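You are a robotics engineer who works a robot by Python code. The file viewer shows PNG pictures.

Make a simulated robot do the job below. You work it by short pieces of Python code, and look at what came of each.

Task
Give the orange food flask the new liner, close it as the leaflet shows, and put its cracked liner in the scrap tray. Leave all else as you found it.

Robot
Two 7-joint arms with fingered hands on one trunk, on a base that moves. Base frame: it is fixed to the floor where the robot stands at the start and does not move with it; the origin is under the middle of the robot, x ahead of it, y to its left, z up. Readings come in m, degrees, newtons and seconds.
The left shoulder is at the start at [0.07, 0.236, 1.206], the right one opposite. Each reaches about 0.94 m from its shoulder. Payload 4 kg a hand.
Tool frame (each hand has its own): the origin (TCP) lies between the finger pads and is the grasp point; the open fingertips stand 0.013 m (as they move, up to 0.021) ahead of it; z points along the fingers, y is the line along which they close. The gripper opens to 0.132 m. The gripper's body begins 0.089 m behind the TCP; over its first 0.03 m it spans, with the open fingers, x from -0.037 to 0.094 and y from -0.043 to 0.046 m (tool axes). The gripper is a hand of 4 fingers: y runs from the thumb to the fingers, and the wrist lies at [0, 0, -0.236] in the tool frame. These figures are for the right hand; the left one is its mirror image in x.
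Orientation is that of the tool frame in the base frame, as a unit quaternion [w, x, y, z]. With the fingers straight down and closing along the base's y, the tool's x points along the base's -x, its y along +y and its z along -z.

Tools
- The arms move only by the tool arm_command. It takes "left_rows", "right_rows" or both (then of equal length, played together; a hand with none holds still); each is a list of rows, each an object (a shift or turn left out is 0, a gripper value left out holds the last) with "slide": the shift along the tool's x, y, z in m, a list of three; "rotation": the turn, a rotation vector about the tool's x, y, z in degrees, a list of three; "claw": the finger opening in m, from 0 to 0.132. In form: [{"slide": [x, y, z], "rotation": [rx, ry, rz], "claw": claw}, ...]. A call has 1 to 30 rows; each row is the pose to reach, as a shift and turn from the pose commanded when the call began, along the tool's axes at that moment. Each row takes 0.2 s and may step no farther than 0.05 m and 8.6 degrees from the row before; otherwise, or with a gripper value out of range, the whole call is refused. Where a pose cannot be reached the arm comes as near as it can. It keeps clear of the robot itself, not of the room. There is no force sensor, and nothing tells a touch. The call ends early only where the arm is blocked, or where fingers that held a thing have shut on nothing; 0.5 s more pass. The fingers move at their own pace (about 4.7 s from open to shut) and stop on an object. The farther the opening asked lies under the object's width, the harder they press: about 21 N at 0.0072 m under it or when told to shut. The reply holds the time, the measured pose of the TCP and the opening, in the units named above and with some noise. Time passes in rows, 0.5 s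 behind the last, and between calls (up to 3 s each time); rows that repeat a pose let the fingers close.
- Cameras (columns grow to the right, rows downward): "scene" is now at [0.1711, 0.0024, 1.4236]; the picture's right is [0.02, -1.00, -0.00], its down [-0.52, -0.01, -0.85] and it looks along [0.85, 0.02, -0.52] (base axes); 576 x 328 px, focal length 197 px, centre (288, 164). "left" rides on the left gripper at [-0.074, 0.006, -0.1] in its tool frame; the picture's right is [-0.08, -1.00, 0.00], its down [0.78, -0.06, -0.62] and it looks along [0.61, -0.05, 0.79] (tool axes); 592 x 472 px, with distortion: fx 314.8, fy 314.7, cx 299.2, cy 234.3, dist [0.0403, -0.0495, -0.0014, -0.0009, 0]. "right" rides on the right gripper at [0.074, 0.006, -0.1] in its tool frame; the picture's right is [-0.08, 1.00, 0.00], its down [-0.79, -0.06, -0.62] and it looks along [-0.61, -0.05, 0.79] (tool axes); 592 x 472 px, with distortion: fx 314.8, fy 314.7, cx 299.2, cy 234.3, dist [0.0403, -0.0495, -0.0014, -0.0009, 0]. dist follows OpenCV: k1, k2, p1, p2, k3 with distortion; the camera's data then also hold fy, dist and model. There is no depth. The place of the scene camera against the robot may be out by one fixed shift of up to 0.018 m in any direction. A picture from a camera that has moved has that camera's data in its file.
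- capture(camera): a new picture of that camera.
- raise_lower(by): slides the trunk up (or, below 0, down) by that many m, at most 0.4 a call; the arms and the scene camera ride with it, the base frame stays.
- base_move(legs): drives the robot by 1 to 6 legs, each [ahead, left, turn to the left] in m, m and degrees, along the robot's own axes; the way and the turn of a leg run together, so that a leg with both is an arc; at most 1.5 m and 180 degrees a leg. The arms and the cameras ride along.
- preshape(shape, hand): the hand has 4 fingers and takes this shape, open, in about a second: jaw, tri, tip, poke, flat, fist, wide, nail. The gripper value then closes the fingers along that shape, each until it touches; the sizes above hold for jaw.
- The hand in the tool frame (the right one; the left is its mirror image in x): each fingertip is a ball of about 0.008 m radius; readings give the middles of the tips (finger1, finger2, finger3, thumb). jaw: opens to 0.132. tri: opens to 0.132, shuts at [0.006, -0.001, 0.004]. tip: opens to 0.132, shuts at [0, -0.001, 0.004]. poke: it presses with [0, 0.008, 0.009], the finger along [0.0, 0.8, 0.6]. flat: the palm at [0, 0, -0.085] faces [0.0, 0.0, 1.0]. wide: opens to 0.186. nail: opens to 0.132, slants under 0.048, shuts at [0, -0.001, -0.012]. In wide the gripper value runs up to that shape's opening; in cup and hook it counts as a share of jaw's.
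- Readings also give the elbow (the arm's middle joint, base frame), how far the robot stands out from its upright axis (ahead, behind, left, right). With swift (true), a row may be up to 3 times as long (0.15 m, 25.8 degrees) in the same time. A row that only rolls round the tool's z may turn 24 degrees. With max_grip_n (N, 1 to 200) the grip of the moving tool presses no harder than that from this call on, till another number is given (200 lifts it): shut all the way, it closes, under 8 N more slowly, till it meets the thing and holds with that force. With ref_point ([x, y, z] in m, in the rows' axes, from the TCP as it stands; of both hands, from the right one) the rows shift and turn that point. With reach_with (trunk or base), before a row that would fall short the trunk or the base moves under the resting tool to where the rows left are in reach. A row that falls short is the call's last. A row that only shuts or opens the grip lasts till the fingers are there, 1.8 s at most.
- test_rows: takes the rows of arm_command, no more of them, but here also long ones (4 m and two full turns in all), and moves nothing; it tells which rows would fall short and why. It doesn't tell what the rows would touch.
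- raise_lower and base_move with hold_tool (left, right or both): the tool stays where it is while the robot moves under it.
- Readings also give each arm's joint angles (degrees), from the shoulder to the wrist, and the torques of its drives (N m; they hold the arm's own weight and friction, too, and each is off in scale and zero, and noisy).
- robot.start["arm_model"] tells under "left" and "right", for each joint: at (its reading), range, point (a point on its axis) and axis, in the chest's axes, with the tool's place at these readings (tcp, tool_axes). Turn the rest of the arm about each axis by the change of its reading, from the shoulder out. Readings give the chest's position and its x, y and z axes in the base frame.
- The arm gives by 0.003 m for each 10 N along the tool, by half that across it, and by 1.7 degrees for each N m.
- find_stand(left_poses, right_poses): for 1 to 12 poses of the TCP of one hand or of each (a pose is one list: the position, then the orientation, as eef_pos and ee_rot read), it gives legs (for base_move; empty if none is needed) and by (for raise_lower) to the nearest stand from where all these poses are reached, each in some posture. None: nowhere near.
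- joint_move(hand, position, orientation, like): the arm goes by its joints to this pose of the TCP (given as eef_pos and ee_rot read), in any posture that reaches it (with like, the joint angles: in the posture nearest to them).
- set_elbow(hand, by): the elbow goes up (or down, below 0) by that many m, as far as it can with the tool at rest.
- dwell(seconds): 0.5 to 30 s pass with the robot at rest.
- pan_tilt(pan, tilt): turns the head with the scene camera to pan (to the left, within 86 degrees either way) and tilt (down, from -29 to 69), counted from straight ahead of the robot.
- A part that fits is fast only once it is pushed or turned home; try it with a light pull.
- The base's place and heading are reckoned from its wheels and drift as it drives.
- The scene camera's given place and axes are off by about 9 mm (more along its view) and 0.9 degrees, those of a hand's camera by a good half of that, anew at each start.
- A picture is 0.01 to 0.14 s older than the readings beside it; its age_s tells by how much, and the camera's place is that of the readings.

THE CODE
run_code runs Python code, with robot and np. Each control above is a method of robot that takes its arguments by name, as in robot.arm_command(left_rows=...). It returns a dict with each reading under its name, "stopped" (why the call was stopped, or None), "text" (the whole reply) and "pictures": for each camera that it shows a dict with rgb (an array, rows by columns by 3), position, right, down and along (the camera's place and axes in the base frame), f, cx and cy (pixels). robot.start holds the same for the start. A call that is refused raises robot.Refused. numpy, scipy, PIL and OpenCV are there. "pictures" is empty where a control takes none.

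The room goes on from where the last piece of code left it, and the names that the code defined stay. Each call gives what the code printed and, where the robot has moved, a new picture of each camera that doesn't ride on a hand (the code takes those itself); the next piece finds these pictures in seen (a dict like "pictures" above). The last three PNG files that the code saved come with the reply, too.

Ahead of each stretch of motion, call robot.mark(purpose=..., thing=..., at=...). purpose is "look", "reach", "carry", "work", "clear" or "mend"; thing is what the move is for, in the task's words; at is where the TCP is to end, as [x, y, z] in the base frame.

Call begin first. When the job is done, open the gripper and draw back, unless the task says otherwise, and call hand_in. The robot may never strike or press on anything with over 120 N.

Request:
begin()

```text
The code runs in /workdir/runs/start0.
clock: 0.0
left_eef_pos: [0.6086, 0.266, 1.1478]
left_ee_rot: [-0.001, -0.001, 1.0, 0.0]
left_opening: 0.1317
left_shape: jaw
left_fingertips: [[-0.0231, 0.0735, 0.005], [-0.0005, 0.0741, 0.0055], [0.0222, 0.0744, 0.0049], [0.0001, -0.0762, 0.0048]]
left_joint angles: [136.8, 19.9, -137.1, 69.4, -83.7, 49.3, -146.5]
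left_joint torques: [20.08, -3.29, 3.13, -4.13, -0.2, 0.44, -0.12]
left_elbow: [0.3131, 0.3335, 1.4327]
right_eef_pos: [0.4405, -0.2039, 1.1917]
right_ee_rot: [0.0, 0.0, 1.0, 0.0]
right_opening: 0.1319
right_shape: jaw
right_fingertips: [[0.0235, 0.0744, 0.0053], [-0.0004, 0.0739, 0.0047], [-0.0234, 0.0742, 0.0047], [0.0008, -0.0749, 0.0033]]
right_joint angles: [-25.6, 146.4, 57.8, 109.3, -83.7, 50.5, 63.1]
right_joint torques: [9.47, 3.08, 5.66, -5.02, 0.17, 0.05, -0.16]
right_elbow: [0.2134, -0.4086, 1.4732]
trunk travel left (down, up): [-0.685, 0.255]
robot x, y, heading: [0.0002, 0.0013, 0.1]
stands out: [0.709, 0.288, 0.417, 0.484]
chest position: [0.0037, -0.0007, 1.2056]
chest axes: [[1.0, 0.0, -0.0034], [0.0, 1.0, 0.0], [0.0034, 0.0, 1.0]]
head pan, tilt: [1.2, 31.2]
at 0 s; pictures: scene
```

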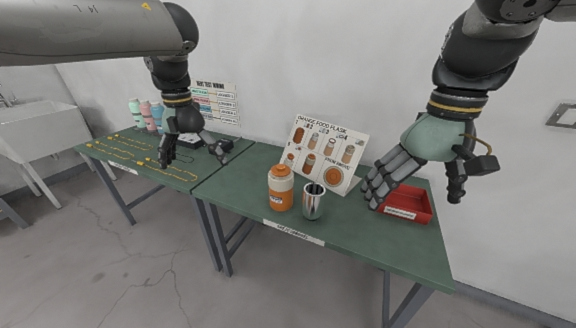

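```python
from PIL import Image
import cv2, json
print(robot.start.keys())
p=robot.start['pictures']['scene']
print({k:v for k,v in p.items() if k!='rgb'})
def save(p,name,scale=2,crop=None):
    im=p['rgb'] if isinstance(p,dict) else p
    if crop: im=im[crop[1]:crop[3],crop[0]:crop[2]]
    im=cv2.resize(np.ascontiguousarray(im),None,fx=scale,fy=scale,interpolation=cv2.INTER_CUBIC)
    Image.fromarray(im).save(name)
save(p,'s0.png',5,(230,100,460,260))
for c in ['left','right']:
    r=robot.capture(camera=c); q=r['pictures'][c]; save(q,c+'.png',2)
    print({k:v for k,v in q.items() if k!='rgb'})
print(robot.start['arm_model'])
```

```text
dict_keys(['stopped', 'text', 'clock', 'left_eef_pos', 'left_ee_rot', 'left_opening', 'left_shape', 'left_fingertips', 'left_joint angles', 'left_joint torques', 'left_elbow', 'right_eef_pos', 'right_ee_rot', 'right_opening', 'right_shape', 'right_fingertips', 'right_joint angles', 'right_joint torques', 'right_elbow', 'trunk travel left (down, up)', 'robot x, y, heading', 'stands out', 'chest position', 'chest axes', 'head pan, tilt', 'pictures', 'arm_model'])
{'position': array([0.1711, 0.0024, 1.4236]), 'right': array([ 2.050e-02, -9.998e-01, -1.000e-04]), 'down': array([-0.5214, -0.0106, -0.8532]), 'along': array([ 0.8531,  0.0175, -0.5215]), 'f': 196.9, 'cx': 288.0, 'cy': 164.0, 'age_s': 0.126}
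{'position': array([0.6827, 0.2714, 1.2485]), 'right': array([ 0.0771, -0.997 , -0.0013]), 'down': array([-0.7831, -0.0614,  0.6189]), 'along': array([-0.6171, -0.0467, -0.7855]), 'f': 314.8, 'cx': 299.2, 'cy': 234.3, 'fy': 314.7, 'dist': array([ 0.0403, -0.0495, -0.0014, -0.0009,  0.    ]), 'model': 'radial', 'age_s': 0.104}
{'position': array([ 0.3655, -0.1992,  1.2908]), 'right': array([7.860e-02, 9.969e-01, 3.000e-04]), 'down': array([ 0.7854, -0.0621,  0.6159]), 'along': array([ 0.614 , -0.0483, -0.7878]), 'f': 314.8, 'cx': 299.2, 'cy': 234.3, 'fy': 314.7, 'dist': array([ 0.0403, -0.0495, -0.0014, -0.0009,  0.    ]), 'model': 'radial', 'age_s': 0.132}
{'left': {'at': [136.82, 19.91, -137.12, 69.39, -83.7, 49.31, -146.52], 'range': [[-66.0, 170.0], [-23.0, 147.0], [-147.0, 147.0], [2.0, 144.0], [-84.0, 84.0], [-115.0, 115.0], [-172.0, 172.0]], 'point': [[0.0658, 0.1623, 0.0005], [0.0658, 0.2356, 0.0005], [0.1326, 0.271, 0.0722], [0.3103, 0.3338, 0.2291], [0.5667, 0.2166, 0.2342], [0.5998, 0.2663, 0.1832], [0.6001, 0.2662, 0.1282]], 'axis': [[0.0, -1.0, 0.0], [-0.7316, 0.0, 0.6817], [-0.641, -0.3405, -0.6879], [0.3277, 0.689, -0.6464], [-0.3556, -0.544, -0.76], [-0.834, 0.5517, -0.0046], [-0.0053, 0.0003, 1.0]], 'slides': [False, False, False, False, False, False, False], 'tcp': [0.601, 0.2662, -0.0531], 'tool_axes': [[-1.0, 0.0, -0.0053], [0.0, 1.0, -0.0003], [0.0053, -0.0003, -1.0]]}, 'right': {'at': [-25.58, 146.38, 57.83, 109.34, -83.74, 50.45, 63.1], 'range': [[-66.0, 170.0], [-23.0, 147.0], [-147.0, 147.0], [2.0, 144.0], [-84.0, 84.0], [-115.0, 115.0], [-172.0, 172.0]], 'point': [[0.0658, -0.1622, 0.0005], [0.0658, -0.2355, 0.0005], [0.103, -0.2932, 0.0789], [0.2113, -0.4056, 0.268], [0.3761, -0.177, 0.2741], [0.4304, -0.2043, 0.2244], [0.4307, -0.2043, 0.1694]],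 'axis': [[0.0, -1.0, 0.0], [-0.9034, 0.0, 0.4287], [0.357, -0.5536, 0.7524], [-0.6384, 0.4434, 0.6292], [0.5627, -0.289, 0.7745], [0.4525, 0.8918, 0.004], [0.0066, 0.0011, -1.0]], 'slides': [False, False, False, False, False, False, False], 'tcp': [0.4319, -0.2041, -0.0119], 'tool_axes': [[-1.0, 0.0001, -0.0066], [0.0001, 1.0, 0.0011], [0.0066, 0.0011, -1.0]]}}
at 0 s; pictures: s0.png, left.png, right.png
```

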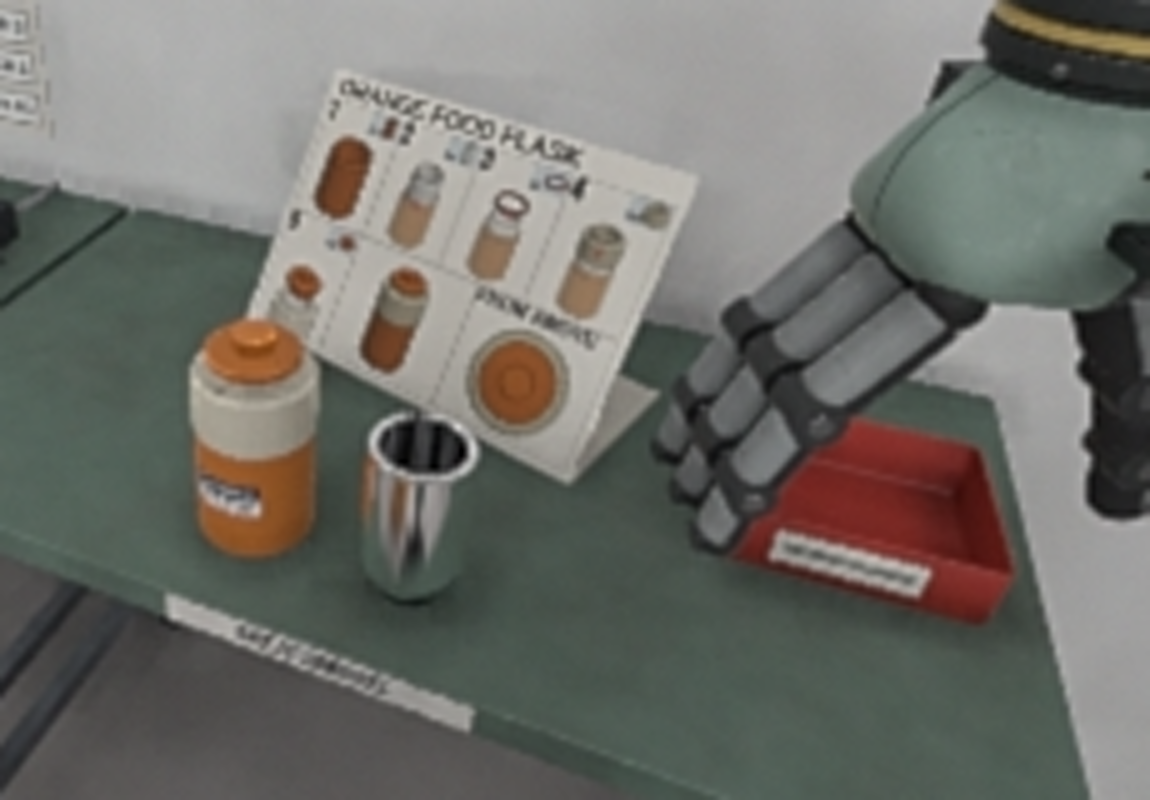

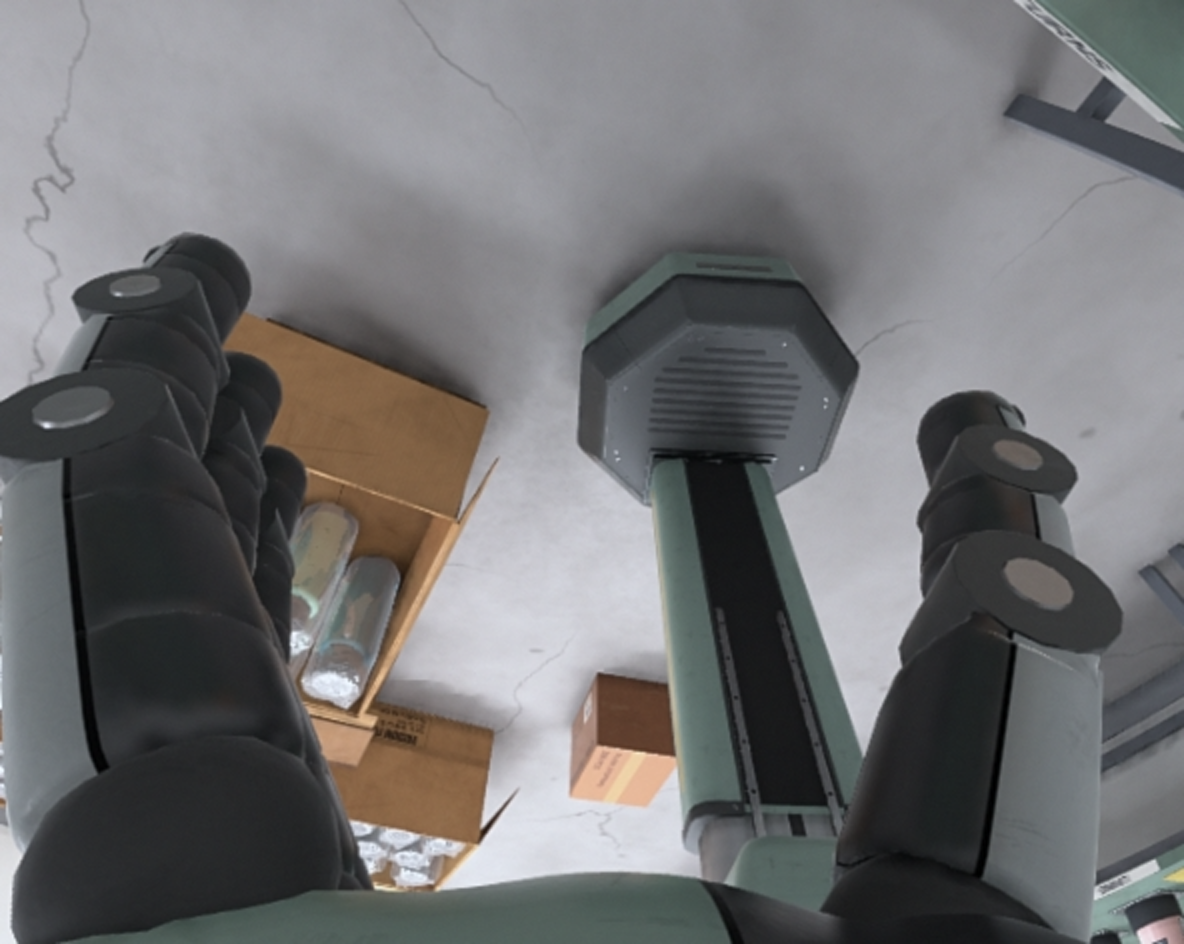

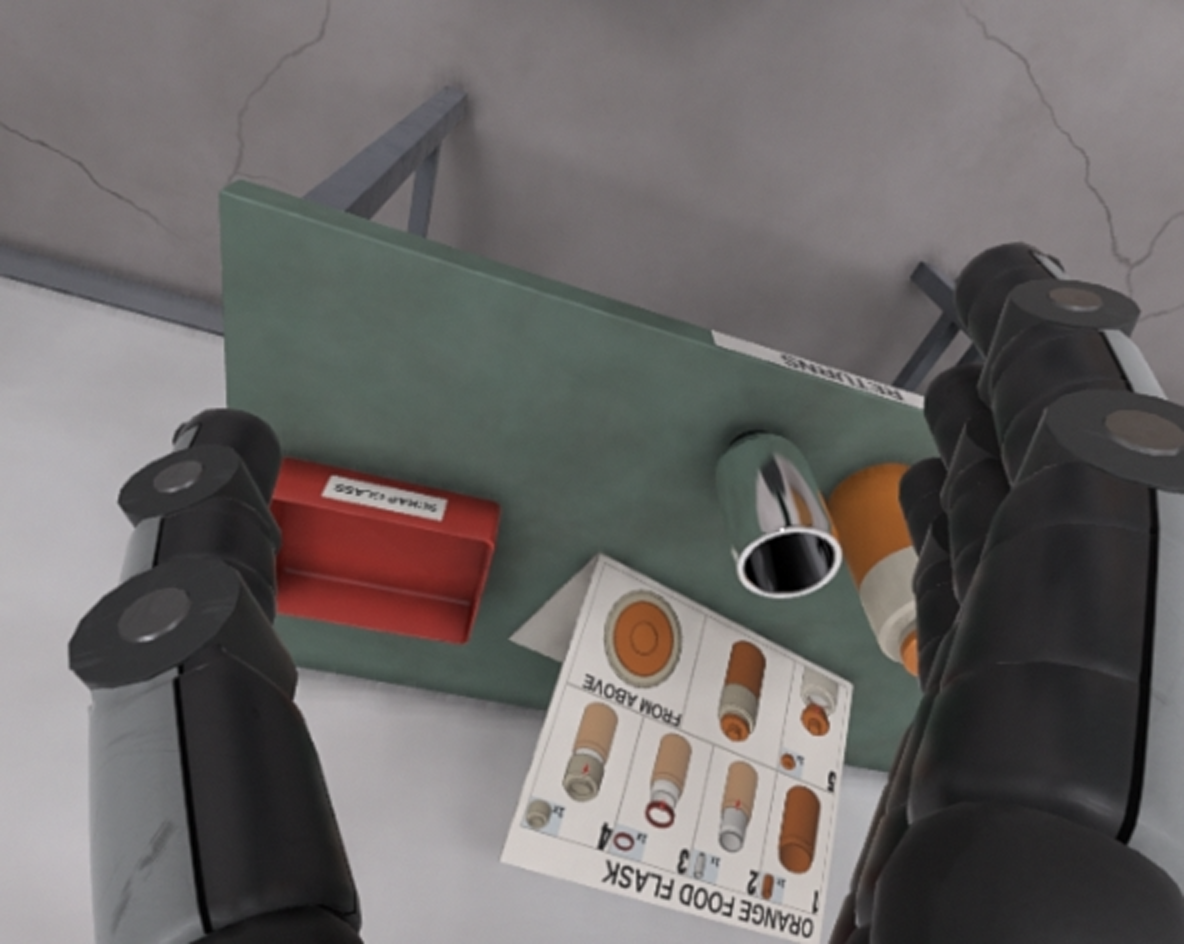

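```python
def cap(c):
    return robot.capture(camera=c)['pictures'][c]
def avgcap(c,n=6):
    ps=[cap(c) for i in range(n)]
    q=dict(ps[0]); q['rgb']=np.clip(np.mean([x['rgb'].astype(float) for x in ps],0)+.5,0,255).astype(np.uint8)
    for k in ['position','right','down','along']: q[k]=np.mean([x[k] for x in ps],0)
    return q
R0=avgcap('right'); S0=avgcap('scene')
im=R0['rgb'][::-1,::-1]
save(im,'r0.png',6,(150,0,360,210))
save(S0,'s0.png',10,(255,150,345,230))
save(S0,'s1.png',2.5)
print(robot.capture(camera='scene')['text'])
```

```text
taken
at 0 s; pictures: r0.png, s0.png, s1.png
```

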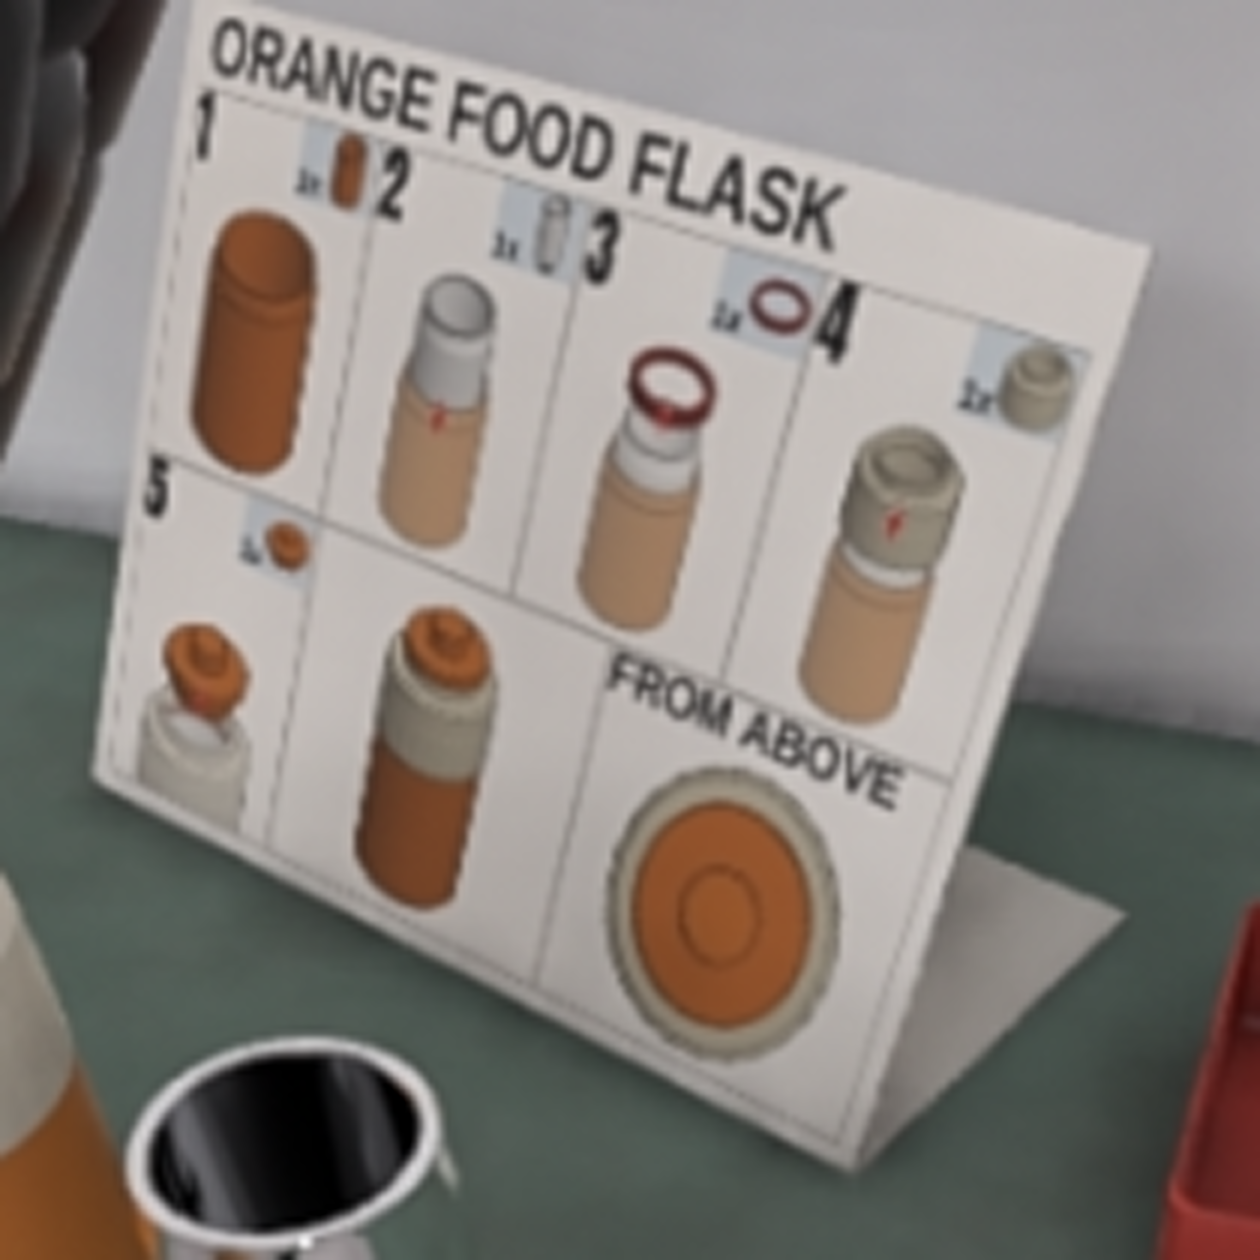

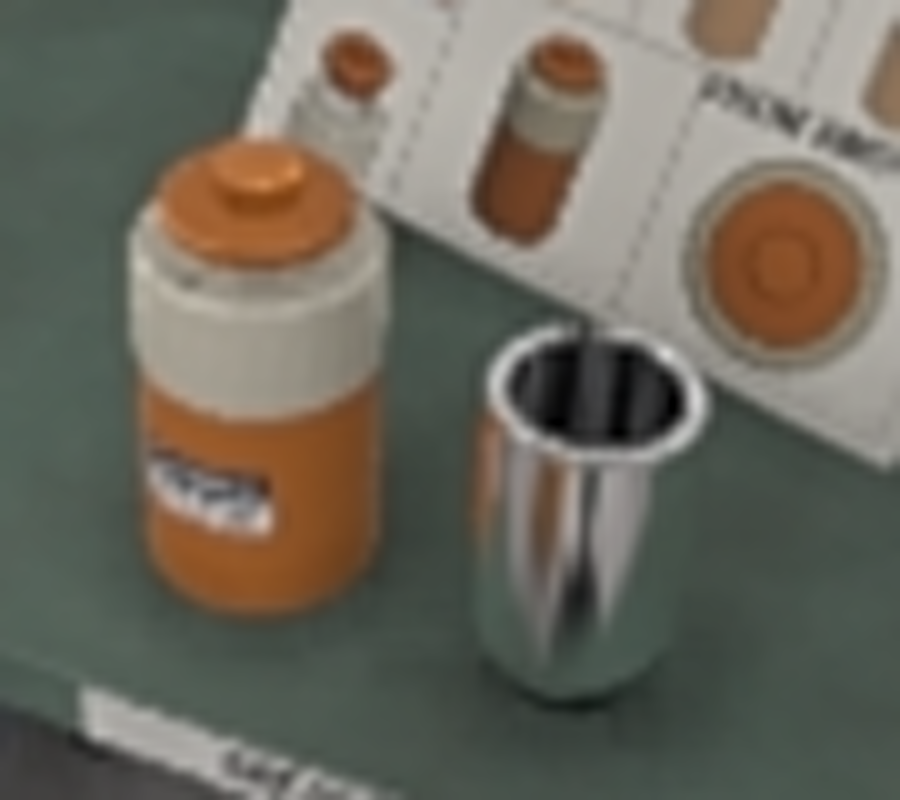

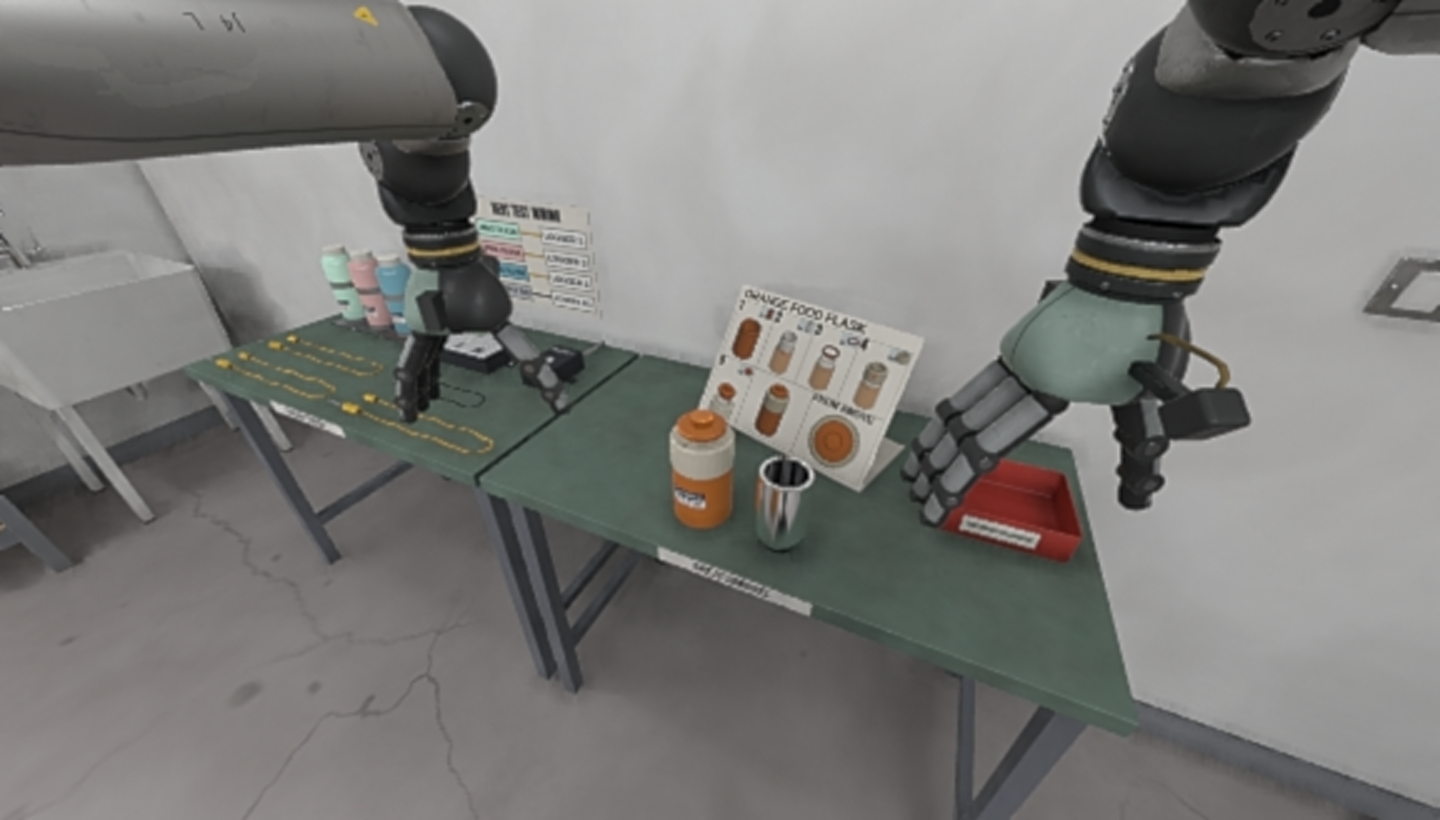

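```python
from scipy.spatial.transform import Rotation as Rot, Slerp
from scipy.optimize import least_squares
np.set_printoptions(precision=4,suppress=True,linewidth=150)
def Kof(p): return np.array([[p['f'],0,p['cx']],[0,p.get('fy',p['f']),p['cy']],[0,0,1.]])
def ray(p,u,v):
    if 'dist' in p:
        x,y=cv2.undistortPoints(np.array([[[u,v]]],float),Kof(p),np.array(p['dist']))[0,0]
    else: x,y=(u-p['cx'])/p['f'],(v-p['cy'])/p['f']
    d=x*p['right']+y*p['down']+p['along']
    return np.array(p['position']),d/np.linalg.norm(d)
def proj(p,X):
    X=np.atleast_2d(X)-p['position']
    C=np.stack([X@p['right'],X@p['down'],X@p['along']],1)
    d=np.array(p['dist']) if 'dist' in p else np.zeros(5)
    return cv2.projectPoints(C,np.zeros(3),np.zeros(3),Kof(p),d)[0][:,0]
def tri(*obs):
    A=np.zeros((3,3));b=np.zeros(3);rs=[]
    for p,u,v in obs:
        o,d=ray(p,u,v);M=np.eye(3)-np.outer(d,d);A+=M;b+=M@o;rs.append((o,M))
    X=np.linalg.solve(A,b)
    return X,[round(float(np.linalg.norm(M@(X-o))),4) for o,M in rs]
def onz(p,u,v,z):
    o,d=ray(p,u,v);return o+d*(z-o[2])/d[2]
print('table corner',tri((S0,1139/2.5,724/2.5),(R0,221/2,191/2)))
print('liner top',tri((S0,255+59.7,150+39.2),(R0,789/2,562/2)))
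print('leaflet br',tri((S0,860/2.5,492/2.5),(R0,601/2,554/2)))
print('leaflet tr',tri((S0,924/2.5,338/2.5),(R0,501/2,861/2)))
print('label r',tri((S0,811/2.5,603/2.5),(R0,715/2,345/2)))
print('tray',tri((S0,1040/2.5,536/2.5),(R0,322/2,497/2)))
save(R0,'r0.png',5,(330,190,490,350))
save(R0,'r1.png',5,(100,70,300,340))
save(S0,'s0.png',7,(330,160,470,310))
```

```text
table corner (array([ 0.4609, -0.4539,  0.8478]), [0.0023, 0.0023])
liner top (array([ 0.7234, -0.0837,  0.9715]), [0.0085, 0.0085])
leaflet br (array([ 0.8285, -0.2304,  0.8488]), [0.0077, 0.0077])
leaflet tr (array([ 0.9727, -0.3344,  1.0744]), [0.0097, 0.0097])
label r (array([ 0.6141, -0.1196,  0.8306]), [0.0082, 0.0082])
tray (array([ 0.6797, -0.4429,  0.9067]), [0.0036, 0.0036])
at 0 s; pictures: r0.png, r1.png, s0.png
```

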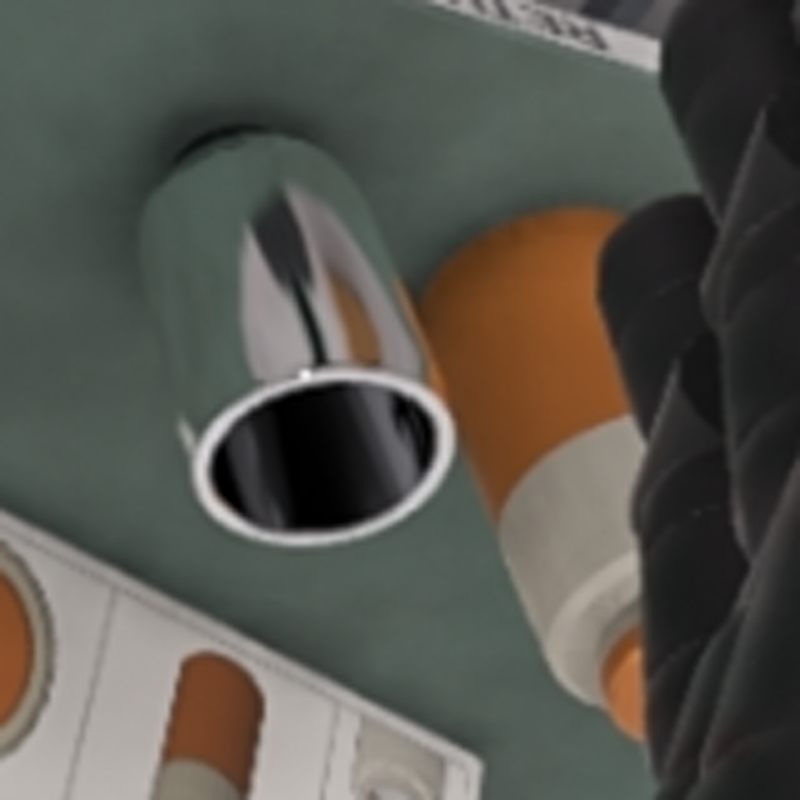

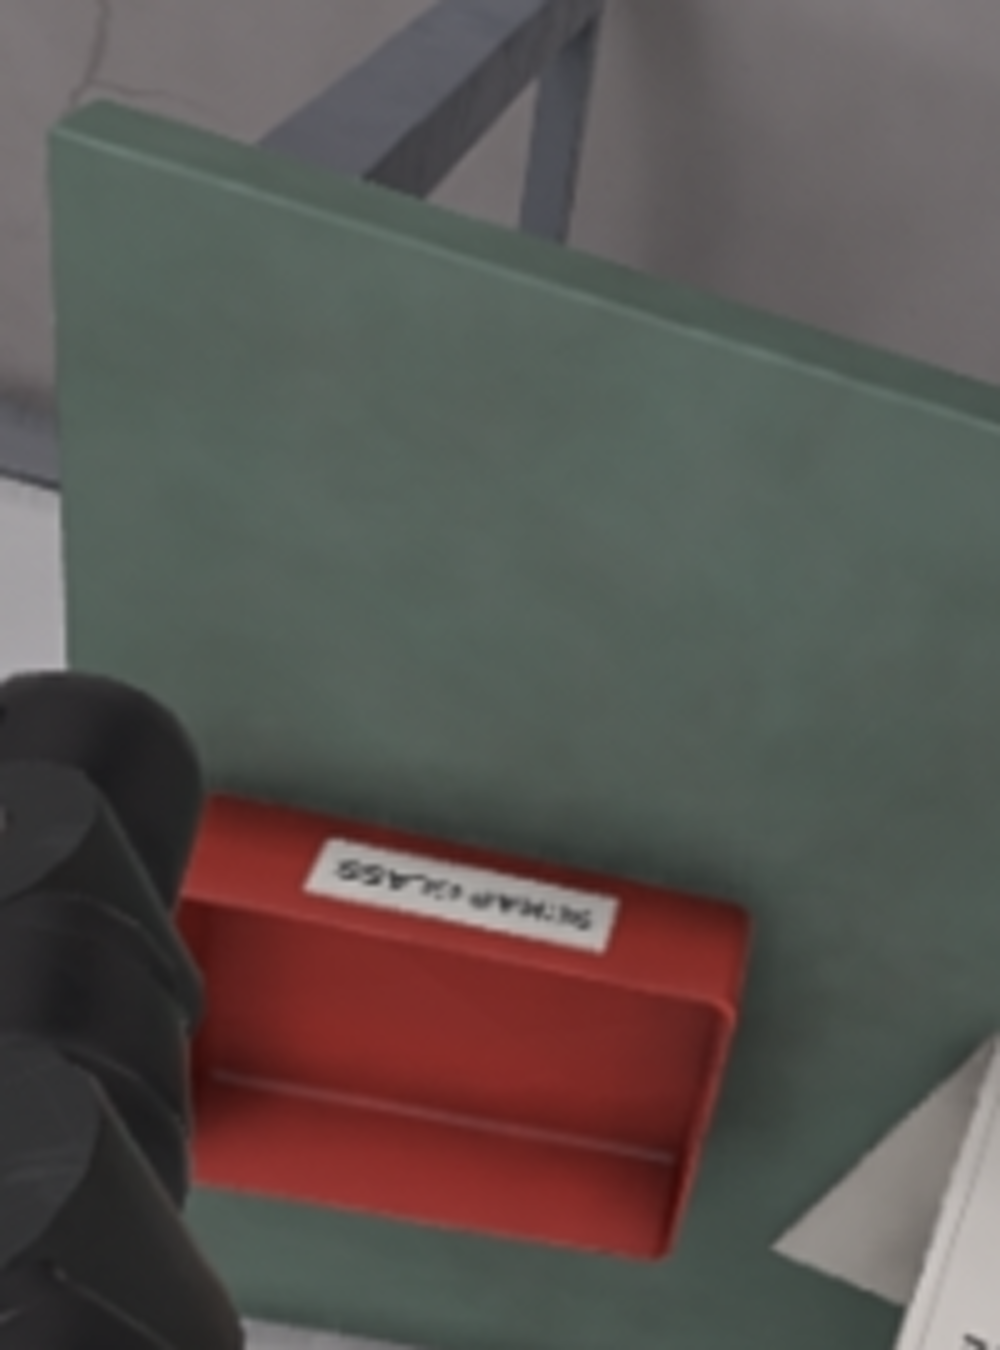

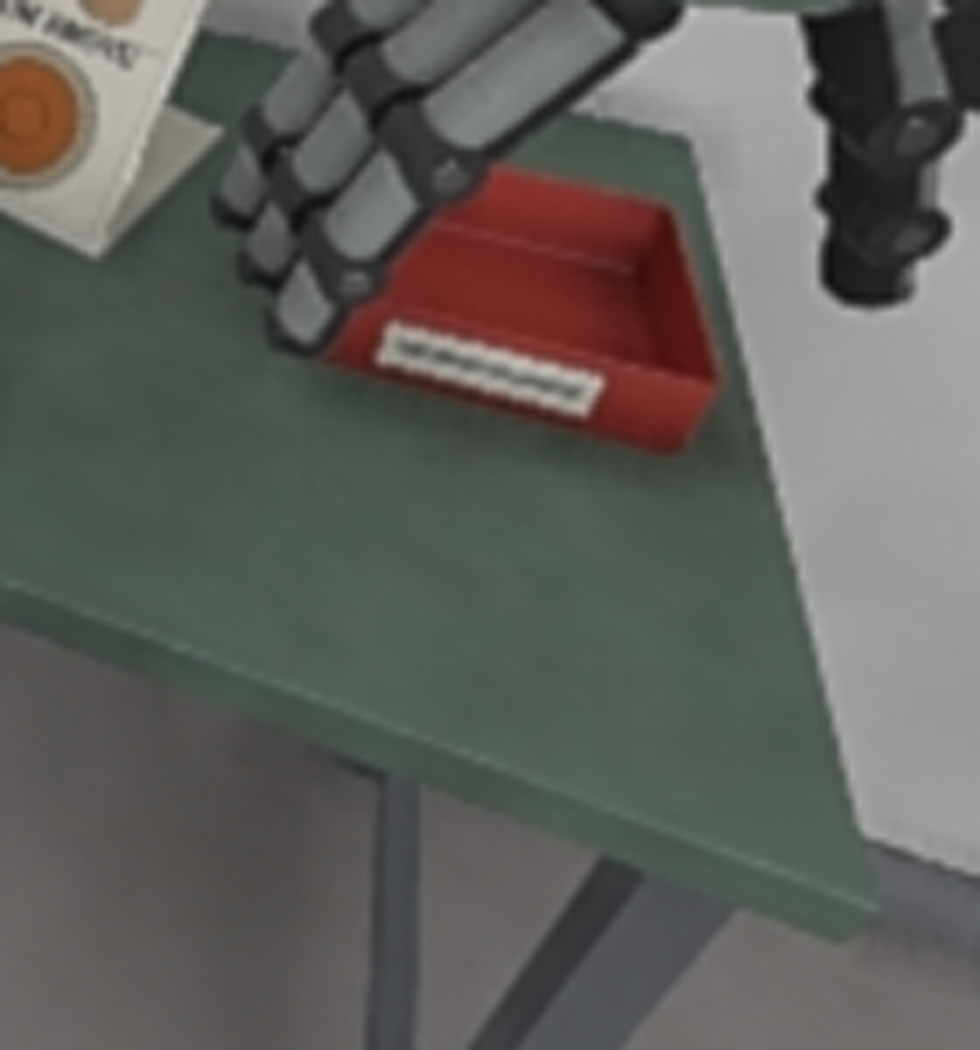

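```python
def topview(p,z,x0,x1,y0,y1,res=0.001,grid=0.1):
    xs=np.arange(x1,x0,-res);ys=np.arange(y1,y0,-res)
    X,Y=np.meshgrid(xs,ys,indexing='ij')
    P=np.stack([X.ravel(),Y.ravel(),np.full(X.size,z)],1)
    uv=proj(p,P).reshape(X.shape+(2,)).astype(np.float32)
    C=P-p['position'];bad=((C@p['along'])/np.linalg.norm(C,axis=1)<0.45).reshape(X.shape)
    im=cv2.remap(p['rgb'],uv[...,0]-.5,uv[...,1]-.5,cv2.INTER_CUBIC);im[bad]=0
    if grid:
        for x in np.arange(np.ceil(x0/grid)*grid,x1,grid):
            r=int(round((x1-x)/res));cv2.line(im,(0,r),(im.shape[1],r),(255,255,0),1);cv2.putText(im,'%.2f'%x,(2,r-2),0,0.45,(255,255,0),1)
        for y in np.arange(np.ceil(y0/grid)*grid,y1,grid):
            c=int(round((y1-y)/res));cv2.line(im,(c,0),(c,im.shape[0]),(255,255,0),1);cv2.putText(im,'%.2f'%y,(c+2,12),0,0.45,(255,255,0),1)
    return im
save(topview(S0,0.845,0.3,1.3,-0.7,0.6),'t0.png',1)
AM=robot.start['arm_model']
def fk(h,q,full=False):
    m=AM[h];R=np.eye(3);t=np.zeros(3);pts=[]
    for i in range(7):
        a=np.array(m['axis'][i]);a/=np.linalg.norm(a);p=np.array(m['point'][i])
        pts.append(R@p+t)
        Ri=Rot.from_rotvec(a*np.radians(q[i]-m['at'][i])).as_matrix()
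        t=R@(p-Ri@p)+t;R=R@Ri
    P=R@np.array(m['tcp'])+t;T=R@np.array(m['tool_axes']).T
    return (P,T,np.array(pts)) if full else (P,T)
for h in ['left','right']:
    P,T,pts=fk(h,AM[h]['at'],True);print(P,T,np.linalg.norm(np.diff(pts,axis=0),axis=1))
for nm,(u,v),z in [('flask base front',(255+26.3,150+61.2),0.845),('liner base',(255+57,150+70.5),0.845)]:
    print(nm,onz(S0,u,v,z))
for z in [1.0,1.02,1.04]: print(z,onz(S0,255+25.8,150+16.8,z))
```

```text
[ 0.601   0.2662 -0.0531] [[-1.      0.      0.0053]
 [ 0.      1.     -0.0003]
 [-0.0053 -0.0003 -1.    ]] [0.0733 0.1042 0.2452 0.282  0.0785 0.055 ]
[ 0.4319 -0.2041 -0.0119] [[-1.      0.0001  0.0066]
 [ 0.0001  1.      0.0011]
 [-0.0066  0.0011 -1.    ]] [0.0733 0.1042 0.2452 0.2819 0.0785 0.055 ]
flask base front [0.7508 0.0414 0.845 ]
liner base [ 0.7041 -0.0787  0.845 ]
1.0 [0.8418 0.0452 1.    ]
1.02 [0.8102 0.0432 1.02  ]
1.04 [0.7785 0.0412 1.04  ]
at 0 s; pictures: t0.png
```

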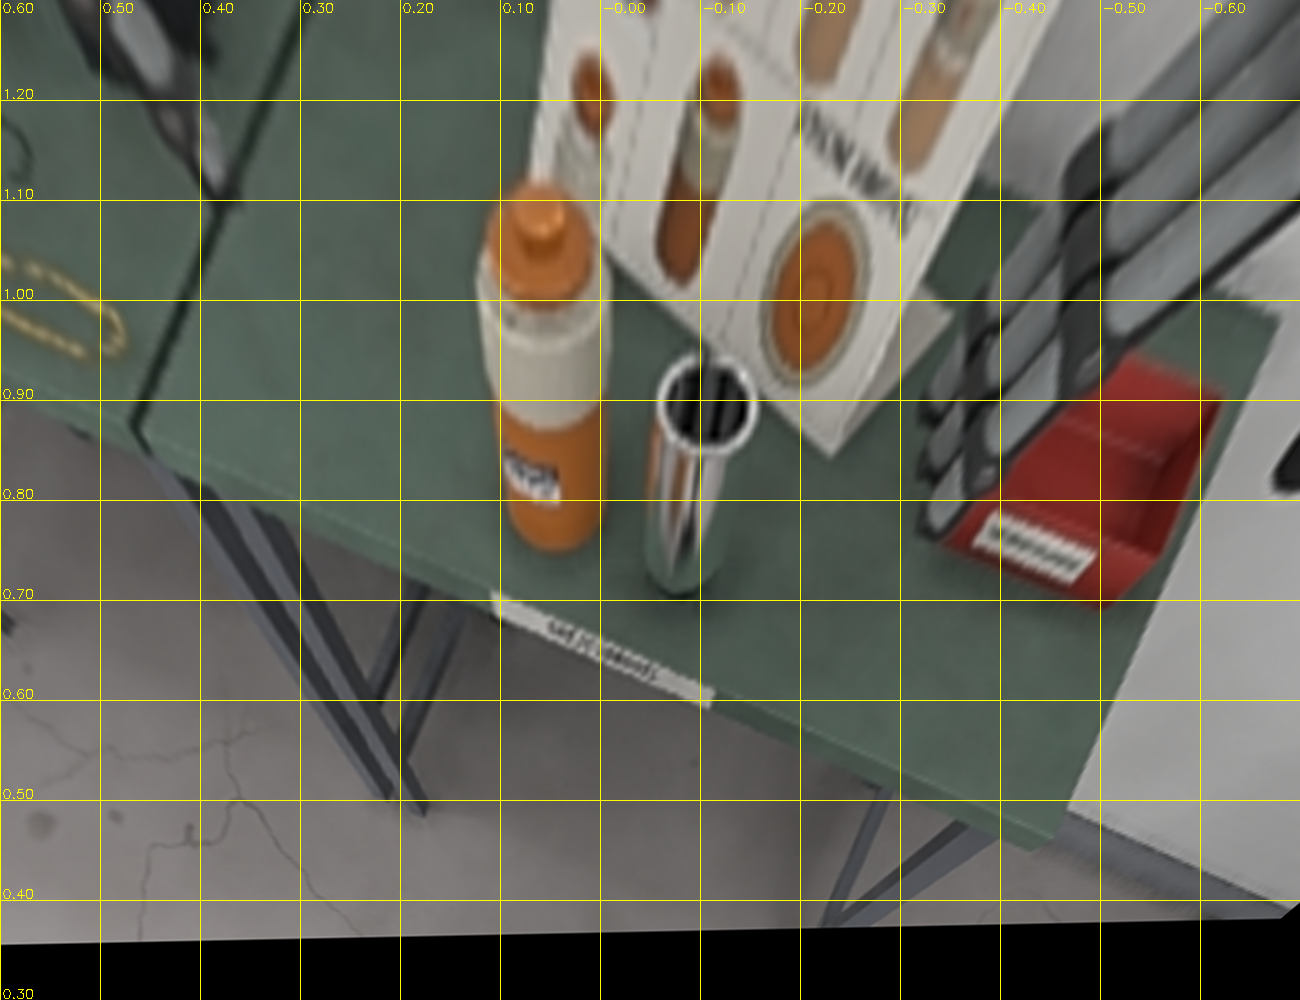

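```python
def Rz(a): return Rot.from_euler('z',a,degrees=True).as_matrix()
def Ry(a): return Rot.from_euler('y',a,degrees=True).as_matrix()
def Rx(a): return Rot.from_euler('x',a,degrees=True).as_matrix()
DOWN=np.diag([-1.,1,-1])
def Rdown(yaw): return Rz(yaw)@DOWN
def Rside(yaw,tilt=0): return Rz(yaw)@Ry(-90+tilt)@DOWN
def quat(R):
    q=Rot.from_matrix(R).as_quat();return [float(q[3]),float(q[0]),float(q[1]),float(q[2])]
def mat(q): return Rot.from_quat([q[1],q[2],q[3],q[0]]).as_matrix()
print(Rside(0))
def ik(h,P,R,q0,w=0.0003):
    rg=np.array(AM[h]['range']);mid=rg.mean(1);half=(rg[:,1]-rg[:,0])/2
    def f(q):
        p,T=fk(h,q)
        return np.r_[p-P,0.2*Rot.from_matrix(T@R.T).as_rotvec(),w*10*((q-mid)/half)**3]
    s=least_squares(f,np.clip(q0,rg[:,0]+.1,rg[:,1]-.1),bounds=(rg[:,0],rg[:,1]),max_nfev=60,x_scale=30)
    return s.x,np.linalg.norm(s.fun[:6]),np.min(half-np.abs(s.x-mid))
F0=np.array([0.797,0.043,0]);HD=-24.1;U=Rz(HD)[:,0];V=Rz(HD)[:,1]
for bu,bv,zc in [(-0.45,-0.10,1.206),(-0.45,-0.10,1.32),(-0.45,-0.10,1.42),(-0.42,-0.12,1.35)]:
    print('stand',bu,bv,zc)
    for nm,(u,v,z),yaw in [('flask hi',(0,0,1.15),20),('flask',(0,0,0.98),20),('liner',(0,-0.14,0.96),20),('put',(0,-0.3,0.86),20),('put2',(0,-0.42,0.86),20),('tray',(0.19,-0.43,0.97),0)]:
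        q,e,m=ik('right',np.array([u-bu,v-bv,z-zc]),Rdown(yaw),np.array([20,80,20,80,-60,60,60.]))
        print('  ',nm,q.round(0),round(e,4),round(m),fk('right',q,True)[2][3])
    for yaw in [-30,-45,-60]:
        q,e,m=ik('left',np.array([-bu,-bv,0.9-zc]),Rside(yaw),np.array([0,20,0,80,0,0,-60.]))
        print('   L',yaw,q.round(0),round(e,4),round(m),fk('left',q,True)[2][3])
```

```text
[[-0.  0.  1.]
 [ 0.  1.  0.]
 [-1.  0. -0.]]
stand -0.45 -0.1 1.206
   flask hi [-55. 147.  88. 118. -58.  27.  81.] 0.125 0 [ 0.319  -0.3983  0.1767]
   flask [ 123.   -7. -113.   93.  -61.   31.   81.] 0.0001 16 [ 0.3592 -0.1667  0.1762]
   liner [ 122.   15. -117.  112.  -62.   23.   75.] 0.0 22 [ 0.3629 -0.2958  0.173 ]
   put [-62. 146.  45. 119. -55.   8.  58.] 0.0001 1 [ 0.3408 -0.411   0.124 ]
   put2 [-52. 134.  29. 118. -51.   9.  41.] 0.0001 13 [ 0.2799 -0.4757  0.1351]
   tray [-66. 147.  55.  68. -77.  26.  33.] 0.005 0 [ 0.3518 -0.403   0.1093]
   L -30 [-27.  38. -27. 130.  12.  -1. 107.] 0.0001 14 [-0.0362  0.4369 -0.2655]
   L -45 [-27.  22.   1. 125. -33.   6. 110.] 0.0 19 [-0.0523  0.3676 -0.3   ]
   L -60 [-17.  34.  -2. 118. -41.  18. 117.] 0.0 26 [ 0.0103  0.4276 -0.2854]
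stand -0.45 -0.1 1.32
   flask hi [ 130.   -6. -113.   92.  -61.   39.   80.] 0.0001 17 [ 0.3345 -0.1688  0.2127]
   flask [ 106.   -8. -115.   89.  -63.   17.   78.] 0.0001 15 [ 0.3957 -0.1594  0.0843]
   liner [ 106.   13. -119.  108.  -62.    8.   72.] 0.0 22 [ 0.401  -0.2892  0.0807]
   put [  88.   39. -116.  108.  -64.   -9.   47.] 0.0 20 [ 0.3524 -0.4331 -0.0219]
   put2 [  85.   57. -111.  106.  -66.  -10.   28.] 0.0 18 [ 0.2784 -0.5104 -0.0297]
   tray [ 101.   32. -124.   65.  -69.   20.   34.] 0.0 15 [ 0.3716 -0.3974  0.0446]
   L -30 [-21.  36. -37. 109.  19.  14. 108.] 0.0 35 [-0.0129  0.423  -0.283 ]
   L -45 [-23.  28. -14. 106. -20.  21. 103.] 0.0 38 [-0.0262  0.394  -0.2963]
   L -60 [-13.  34. -15.  98. -36.  29. 104.] 0.0 46 [ 0.0307  0.4238 -0.2911]
stand -0.45 -0.1 1.42
   flask hi [ 117.   -7. -114.   92.  -62.   26.   80.] 0.0001 16 [ 0.3758 -0.1639  0.1434]
   flask [  90.   -9. -115.   81.  -65.    4.   70.] 0.0001 14 [ 0.405  -0.155  -0.0117]
   liner [  90.   13. -117.   99.  -63.   -4.   65.] 0.0 21 [ 0.4105 -0.2864 -0.0152]
   put [  69.   37. -106.   94.  -62.  -19.   34.] 0.0 22 [ 0.3373 -0.4226 -0.1134]
   put2 [ 64.  53. -99.  93. -60. -17.  17.] 0.0 24 [ 0.275  -0.4929 -0.1074]
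   tray [  86.   30. -115.   54.  -66.   13.   28.] 0.0 18 [ 0.3795 -0.3842 -0.033 ]
   L -30 [-19.  24. -32.  88.  10.  29. 104.] 0.0 47 [-0.0116  0.363  -0.3149]
   L -45 [-16.  24. -19.  84. -23.  33.  94.] 0.0 47 [ 0.008   0.366  -0.3178]
   L -60 [ -4.  31. -26.  75. -35.  41.  94.] 0.0 49 [ 0.0735  0.4015 -0.3063]
stand -0.42 -0.12 1.35
   flask hi [ 127.   -9. -110.   95.  -60.   35.   86.] 0.0001 14 [ 0.3425 -0.1548  0.197 ]
   flask [ 102.  -11. -114.   90.  -64.   12.   81.] 0.0001 12 [ 0.3967 -0.1409  0.0569]
   liner [ 101.   10. -118.  109.  -62.    3.   77.] 0.0 22 [ 0.4085 -0.27    0.0554]
   put [  82.   37. -115.  110.  -64.  -15.   50.] 0.0 20 [ 0.3549 -0.4239 -0.0505]
   put2 [  78.   57. -108.  109.  -65.  -15.   30.] 0.0 19 [ 0.2748 -0.5091 -0.055 ]
   tray [  99.   36. -121.   74.  -67.   14.   39.] 0.0 17 [ 0.3628 -0.416   0.0302]
   L -30 [-26.  34. -33. 106.  16.  22. 107.] 0.0 38 [-0.0419  0.417  -0.2773]
   L -45 [-25.  34. -19. 102. -12.  28. 105.] 0.0 41 [-0.0312  0.4224 -0.2777]
   L -60 [-16.  36. -16.  95. -34.  35. 101.] 0.0 49 [ 0.0157  0.434  -0.282 ]
at 0 s; pictures: none, as the robot has not moved
```

```python
L0=cap('left')
for uv in [(487,405),(497,460),(245,315)]:
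    print([onz(L0,uv[0]/2,uv[1]/2,z)[:2] for z in (0,0.3,0.45)])
print('table leg',onz(S0,575/2.5,690/2.5,0),onz(R0,455/2,90/2,0))
print(robot.capture(camera='scene').keys())
def W(u,v,z): return F0+u*U+v*V+np.array([0,0,z])
for bx,by,hd,zc in [(0.28,0.13,-12,1.206),(0.28,0.13,-12,1.30),(0.30,0.12,-18,1.30),(0.25,0.1,0,1.30)]:
    print('stand',bx,by,hd,zc)
    B=np.array([bx,by,zc]);RB=Rz(hd)
    for nm,(u,v,z),yaw in [('flask hi',(0,0,1.15),0),('flask',(0,0,0.98),0),('liner',(0,-0.14,0.96),0),('put',(0,-0.3,0.86),-20),('put2',(0,-0.42,0.86),-20),('tray hi',(0.19,-0.44,1.06),-20),('tray',(0.19,-0.44,0.97),-20)]:
        q,e,m=ik('right',RB.T@(W(u,v,z)-B),RB.T@Rdown(yaw),np.array([106,13,-119,108,-62,8,72.]))
        print('  ',nm,q.round(0),round(e,4),round(m),fk('right',q,True)[2][3])
    for yaw in [-45,-60,-75]:
        q,e,m=ik('left',RB.T@(W(0,0,0.9)-B),RB.T@Rside(yaw),np.array([0,20,0,80,0,0,90.]))
        print('   L',yaw,q.round(0),round(e,4),round(m),fk('left',q,True)[2][3])
```

```text
[array([-0.13  ,  0.4709]), array([0.0652, 0.423 ]), array([0.1629, 0.399 ])]
[array([-0.2907,  0.4515]), array([-0.0568,  0.4082]), array([0.0601, 0.3866])]
[array([0.053 , 0.9691]), array([0.2043, 0.8015]), array([0.28  , 0.7176])]
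table leg [0.9495 0.4351 0.    ] [ 0.5099 -0.4628  0.    ]
dict_keys(['stopped', 'text', 'taken', 'pictures'])
stand 0.28 0.13 -12 1.206
   flask hi [ 142.   -3. -125.   79.  -63.   58.   68.] 0.0001 20 [ 0.292  -0.1898  0.262 ]
   flask [ 121.    1. -119.   88.  -63.   32.   74.] 0.0 21 [ 0.3707 -0.2169  0.1689]
   liner [ 122.   23. -122.  108.  -64.   23.   70.] 0.0 20 [ 0.3529 -0.3487  0.163 ]
   put [ 109.   50. -122.  115.  -69.    4.   71.] 0.0 15 [ 0.3021 -0.4837  0.0656]
   put2 [ 110.   69. -121.  114.  -76.    2.   51.] 0.0 8 [ 0.2141 -0.5491  0.0367]
   tray hi [ 127.   32. -147.   58.  -78.   44.   23.] 0.0001 0 [ 0.3222 -0.4054  0.1651]
   tray [ 118.   39. -136.   63.  -75.   31.   27.] 0.0001 9 [ 0.3271 -0.4374  0.113 ]
   L -45 [ -6.  30. -38. 119.  11.  -9. 108.] 0.0 25 [ 0.0583  0.3908 -0.3118]
   L -60 [ -8.  22. -16. 115. -27.  -1. 111.] 0.0 29 [ 0.0507  0.3573 -0.3261]
   L -75 [  2.  28. -17. 106. -40.  12. 117.] 0.0 38 [ 0.1095  0.3914 -0.3085]
stand 0.28 0.13 -12 1.3
   flask hi [ 131.    0. -121.   86.  -63.   43.   73.] 0.0 21 [ 0.3388 -0.2112  0.2163]
   flask [ 109.    2. -119.   86.  -63.   21.   73.] 0.0 21 [ 0.4002 -0.217   0.098 ]
   liner [ 108.   24. -121.  105.  -64.   11.   68.] 0.0 20 [ 0.3831 -0.3493  0.0903]
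   put [  91.   49. -115.  108.  -66.   -7.   65.] 0.0 18 [ 0.3136 -0.4808 -0.0097]
   put2 [  86.   67. -109.  107.  -69.   -8.   46.] 0.0 15 [ 0.2265 -0.5443 -0.0208]
   tray hi [ 117.   39. -136.   63.  -75.   31.   27.] 0.0001 9 [ 0.3274 -0.4383  0.1104]
   tray [ 104.   42. -126.   61.  -71.   22.   27.] 0.0 13 [ 0.3365 -0.4497  0.0503]
   L -45 [ -8.  24. -37. 104.   9.   6. 105.] 0.0 40 [ 0.0441  0.3614 -0.3241]
   L -60 [ -7.  22. -22.  99. -22.  12. 104.] 0.0 45 [ 0.0547  0.3545 -0.3273]
   L -75 [  3.  27. -23.  91. -37.  22. 106.] 0.0 47 [ 0.1145  0.3811 -0.3128]
stand 0.3 0.12 -18 1.3
   flask hi [ 131.   -6. -117.   84.  -62.   44.   73.] 0.0001 17 [ 0.3325 -0.1702  0.2156]
   flask [ 108.   -6. -117.   84.  -63.   21.   73.] 0.0001 17 [ 0.3951 -0.1707  0.0956]
   liner [ 108.   16. -119.  104.  -62.   12.   69.] 0.0 22 [ 0.3951 -0.3025  0.0941]
   put [  92.   41. -117.  107.  -65.   -6.   67.] 0.0 19 [ 0.3462 -0.4429 -0.005 ]
   put2 [  89.   59. -113.  107.  -68.   -7.   48.] 0.0 16 [ 0.2678 -0.5194 -0.0157]
   tray hi [ 116.   32. -135.   64.  -73.   32.   30.] 0.0001 11 [ 0.3492 -0.4028  0.116 ]
   tray [ 104.   35. -126.   62.  -70.   23.   30.] 0.0 14 [ 0.3606 -0.414   0.0545]
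   L -45 [-12.  33. -42. 109.  22.   7. 109.] 0.0 35 [ 0.0244  0.4071 -0.3004]
   L -60 [-17.  25. -16. 106. -18.  14. 105.] 0.0 38 [ 0.0025  0.3749 -0.313 ]
   L -75 [ -8.  29. -14.  98. -36.  22. 106.] 0.0 46 [ 0.0541  0.3986 -0.3077]
stand 0.25 0.1 0 1.3
   flask hi [ 131.    9. -124.   89.  -65.   41.   77.] 0.0 19 [ 0.3383 -0.2671  0.216 ]
   flask [ 109.   12. -121.   89.  -63.   19.   77.] 0.0 21 [ 0.3976 -0.2799  0.0986]
   liner [ 109.   34. -122.  109.  -66.    8.   72.] 0.0 18 [ 0.3561 -0.4099  0.0839]
   put [  88.   62. -112.  113.  -68.  -10.   69.] 0.0 16 [ 0.255  -0.5279 -0.0181]
   put2 [ 73.  81. -95. 112. -70. -11.  50.] 0.0001 14 [ 0.1477 -0.5733 -0.028 ]
   tray hi [ 124.   56. -137.   72.  -80.   23.   31.] 0.0001 4 [ 0.2553 -0.5099  0.1027]
   tray [ 108.   59. -125.   71.  -75.   15.   31.] 0.0 9 [ 0.2622 -0.5202  0.0453]
   L -45 [  1.  18. -37.  95.  -6.   7. 104.] 0.0 41 [ 0.0976  0.3236 -0.3355]
   L -60 [  7.  18. -30.  87. -29.  14. 105.] 0.0 41 [ 0.1368  0.3306 -0.3275]
   L -75 [ 22.  23. -39.  76. -40.  28. 107.] 0.0 44 [ 0.2099  0.3514 -0.2953]
at 0 s; pictures: none, as the robot has not moved
```

```python
ST={}
def upd(r):
    ST.update({k:v for k,v in r.items() if k!='pictures'})
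    if r.get('stopped'): print('STOPPED:',r['stopped'])
    return r
def show(hs=('left','right')):
    for h in hs:
        print(h,np.array(ST[h+'_eef_pos']),np.array(ST[h+'_ee_rot']),'open',ST[h+'_opening'],'q',ST[h+'_joint angles'])
    print('t',ST['clock'],'base',ST['robot x, y, heading'],'chest',ST['chest position'])
upd(robot.start)
pl=[0.37,0.19,0.99];pr=[0.43,-0.06,1.17]
ql,e,m=ik('left',np.array(pl)-[0,0,1.296],Rside(-45),np.array([-10,25,-20,100,-20,12,104.]));print(ql,e,m)
qr,e,m=ik('right',np.array(pr)-[0,0,1.296],Rdown(25),np.array([131,0,-121,86,-63,43,73.]));print(qr,e,m)
robot.mark(purpose='reach',thing='orange food flask',at=pl)
upd(robot.raise_lower(by=0.09))
r=upd(robot.joint_move(hand='left',position=pl,orientation=quat(Rside(-45)),like=[float(x) for x in ql]));show()
robot.mark(purpose='reach',thing='stopper of the orange food flask',at=pr)
r=upd(robot.joint_move(hand='right',position=pr,orientation=quat(Rdown(25)),like=[float(x) for x in qr]));show()
print(r['text'])
```

```text
[-41.7267  16.3119  25.349  128.3549 -50.5261  20.9208 109.6984] 4.824645535064312e-05 15.645072317362747
[ 138.8706   19.0364 -114.8499  114.26    -63.9967   39.03     69.0556] 2.0236939138916184e-05 20.003324472777678
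left [0.3707 0.1903 0.9904] [ 0.654  0.27   0.654 -0.27 ] open 0.1318 q [-42.5, 15.8, 26.0, 129.1, -50.8, 21.2, 109.4]
right [ 0.4393 -0.2036  1.2805] [-0.001  0.     1.     0.   ] open 0.1319 q [-25.8, 146.7, 57.6, 108.9, -83.6, 50.4, 62.8]
t 10.3 base [0.0002, 0.0013, 0.1] chest [0.0013, 0.0011, 1.2963]
Traceback (most recent call last):
  File "code7", line 19, in <module>
    r=upd(robot.joint_move(hand='right',position=pr,orientation=quat(Rdown(25)),like=[float(x) for x in qr]));show()
          ~~~~~~~~~~~~~~~~^^^^^^^^^^^^^^^^^^^^^^^^^^^^^^^^^^^^^^^^^^^^^^^^^^^^^^^^^^^^^^^^^^^^^^^^^^^^^^^^^^
Refused: it found no way there; nothing moved
at 10 s; pictures: scene
```

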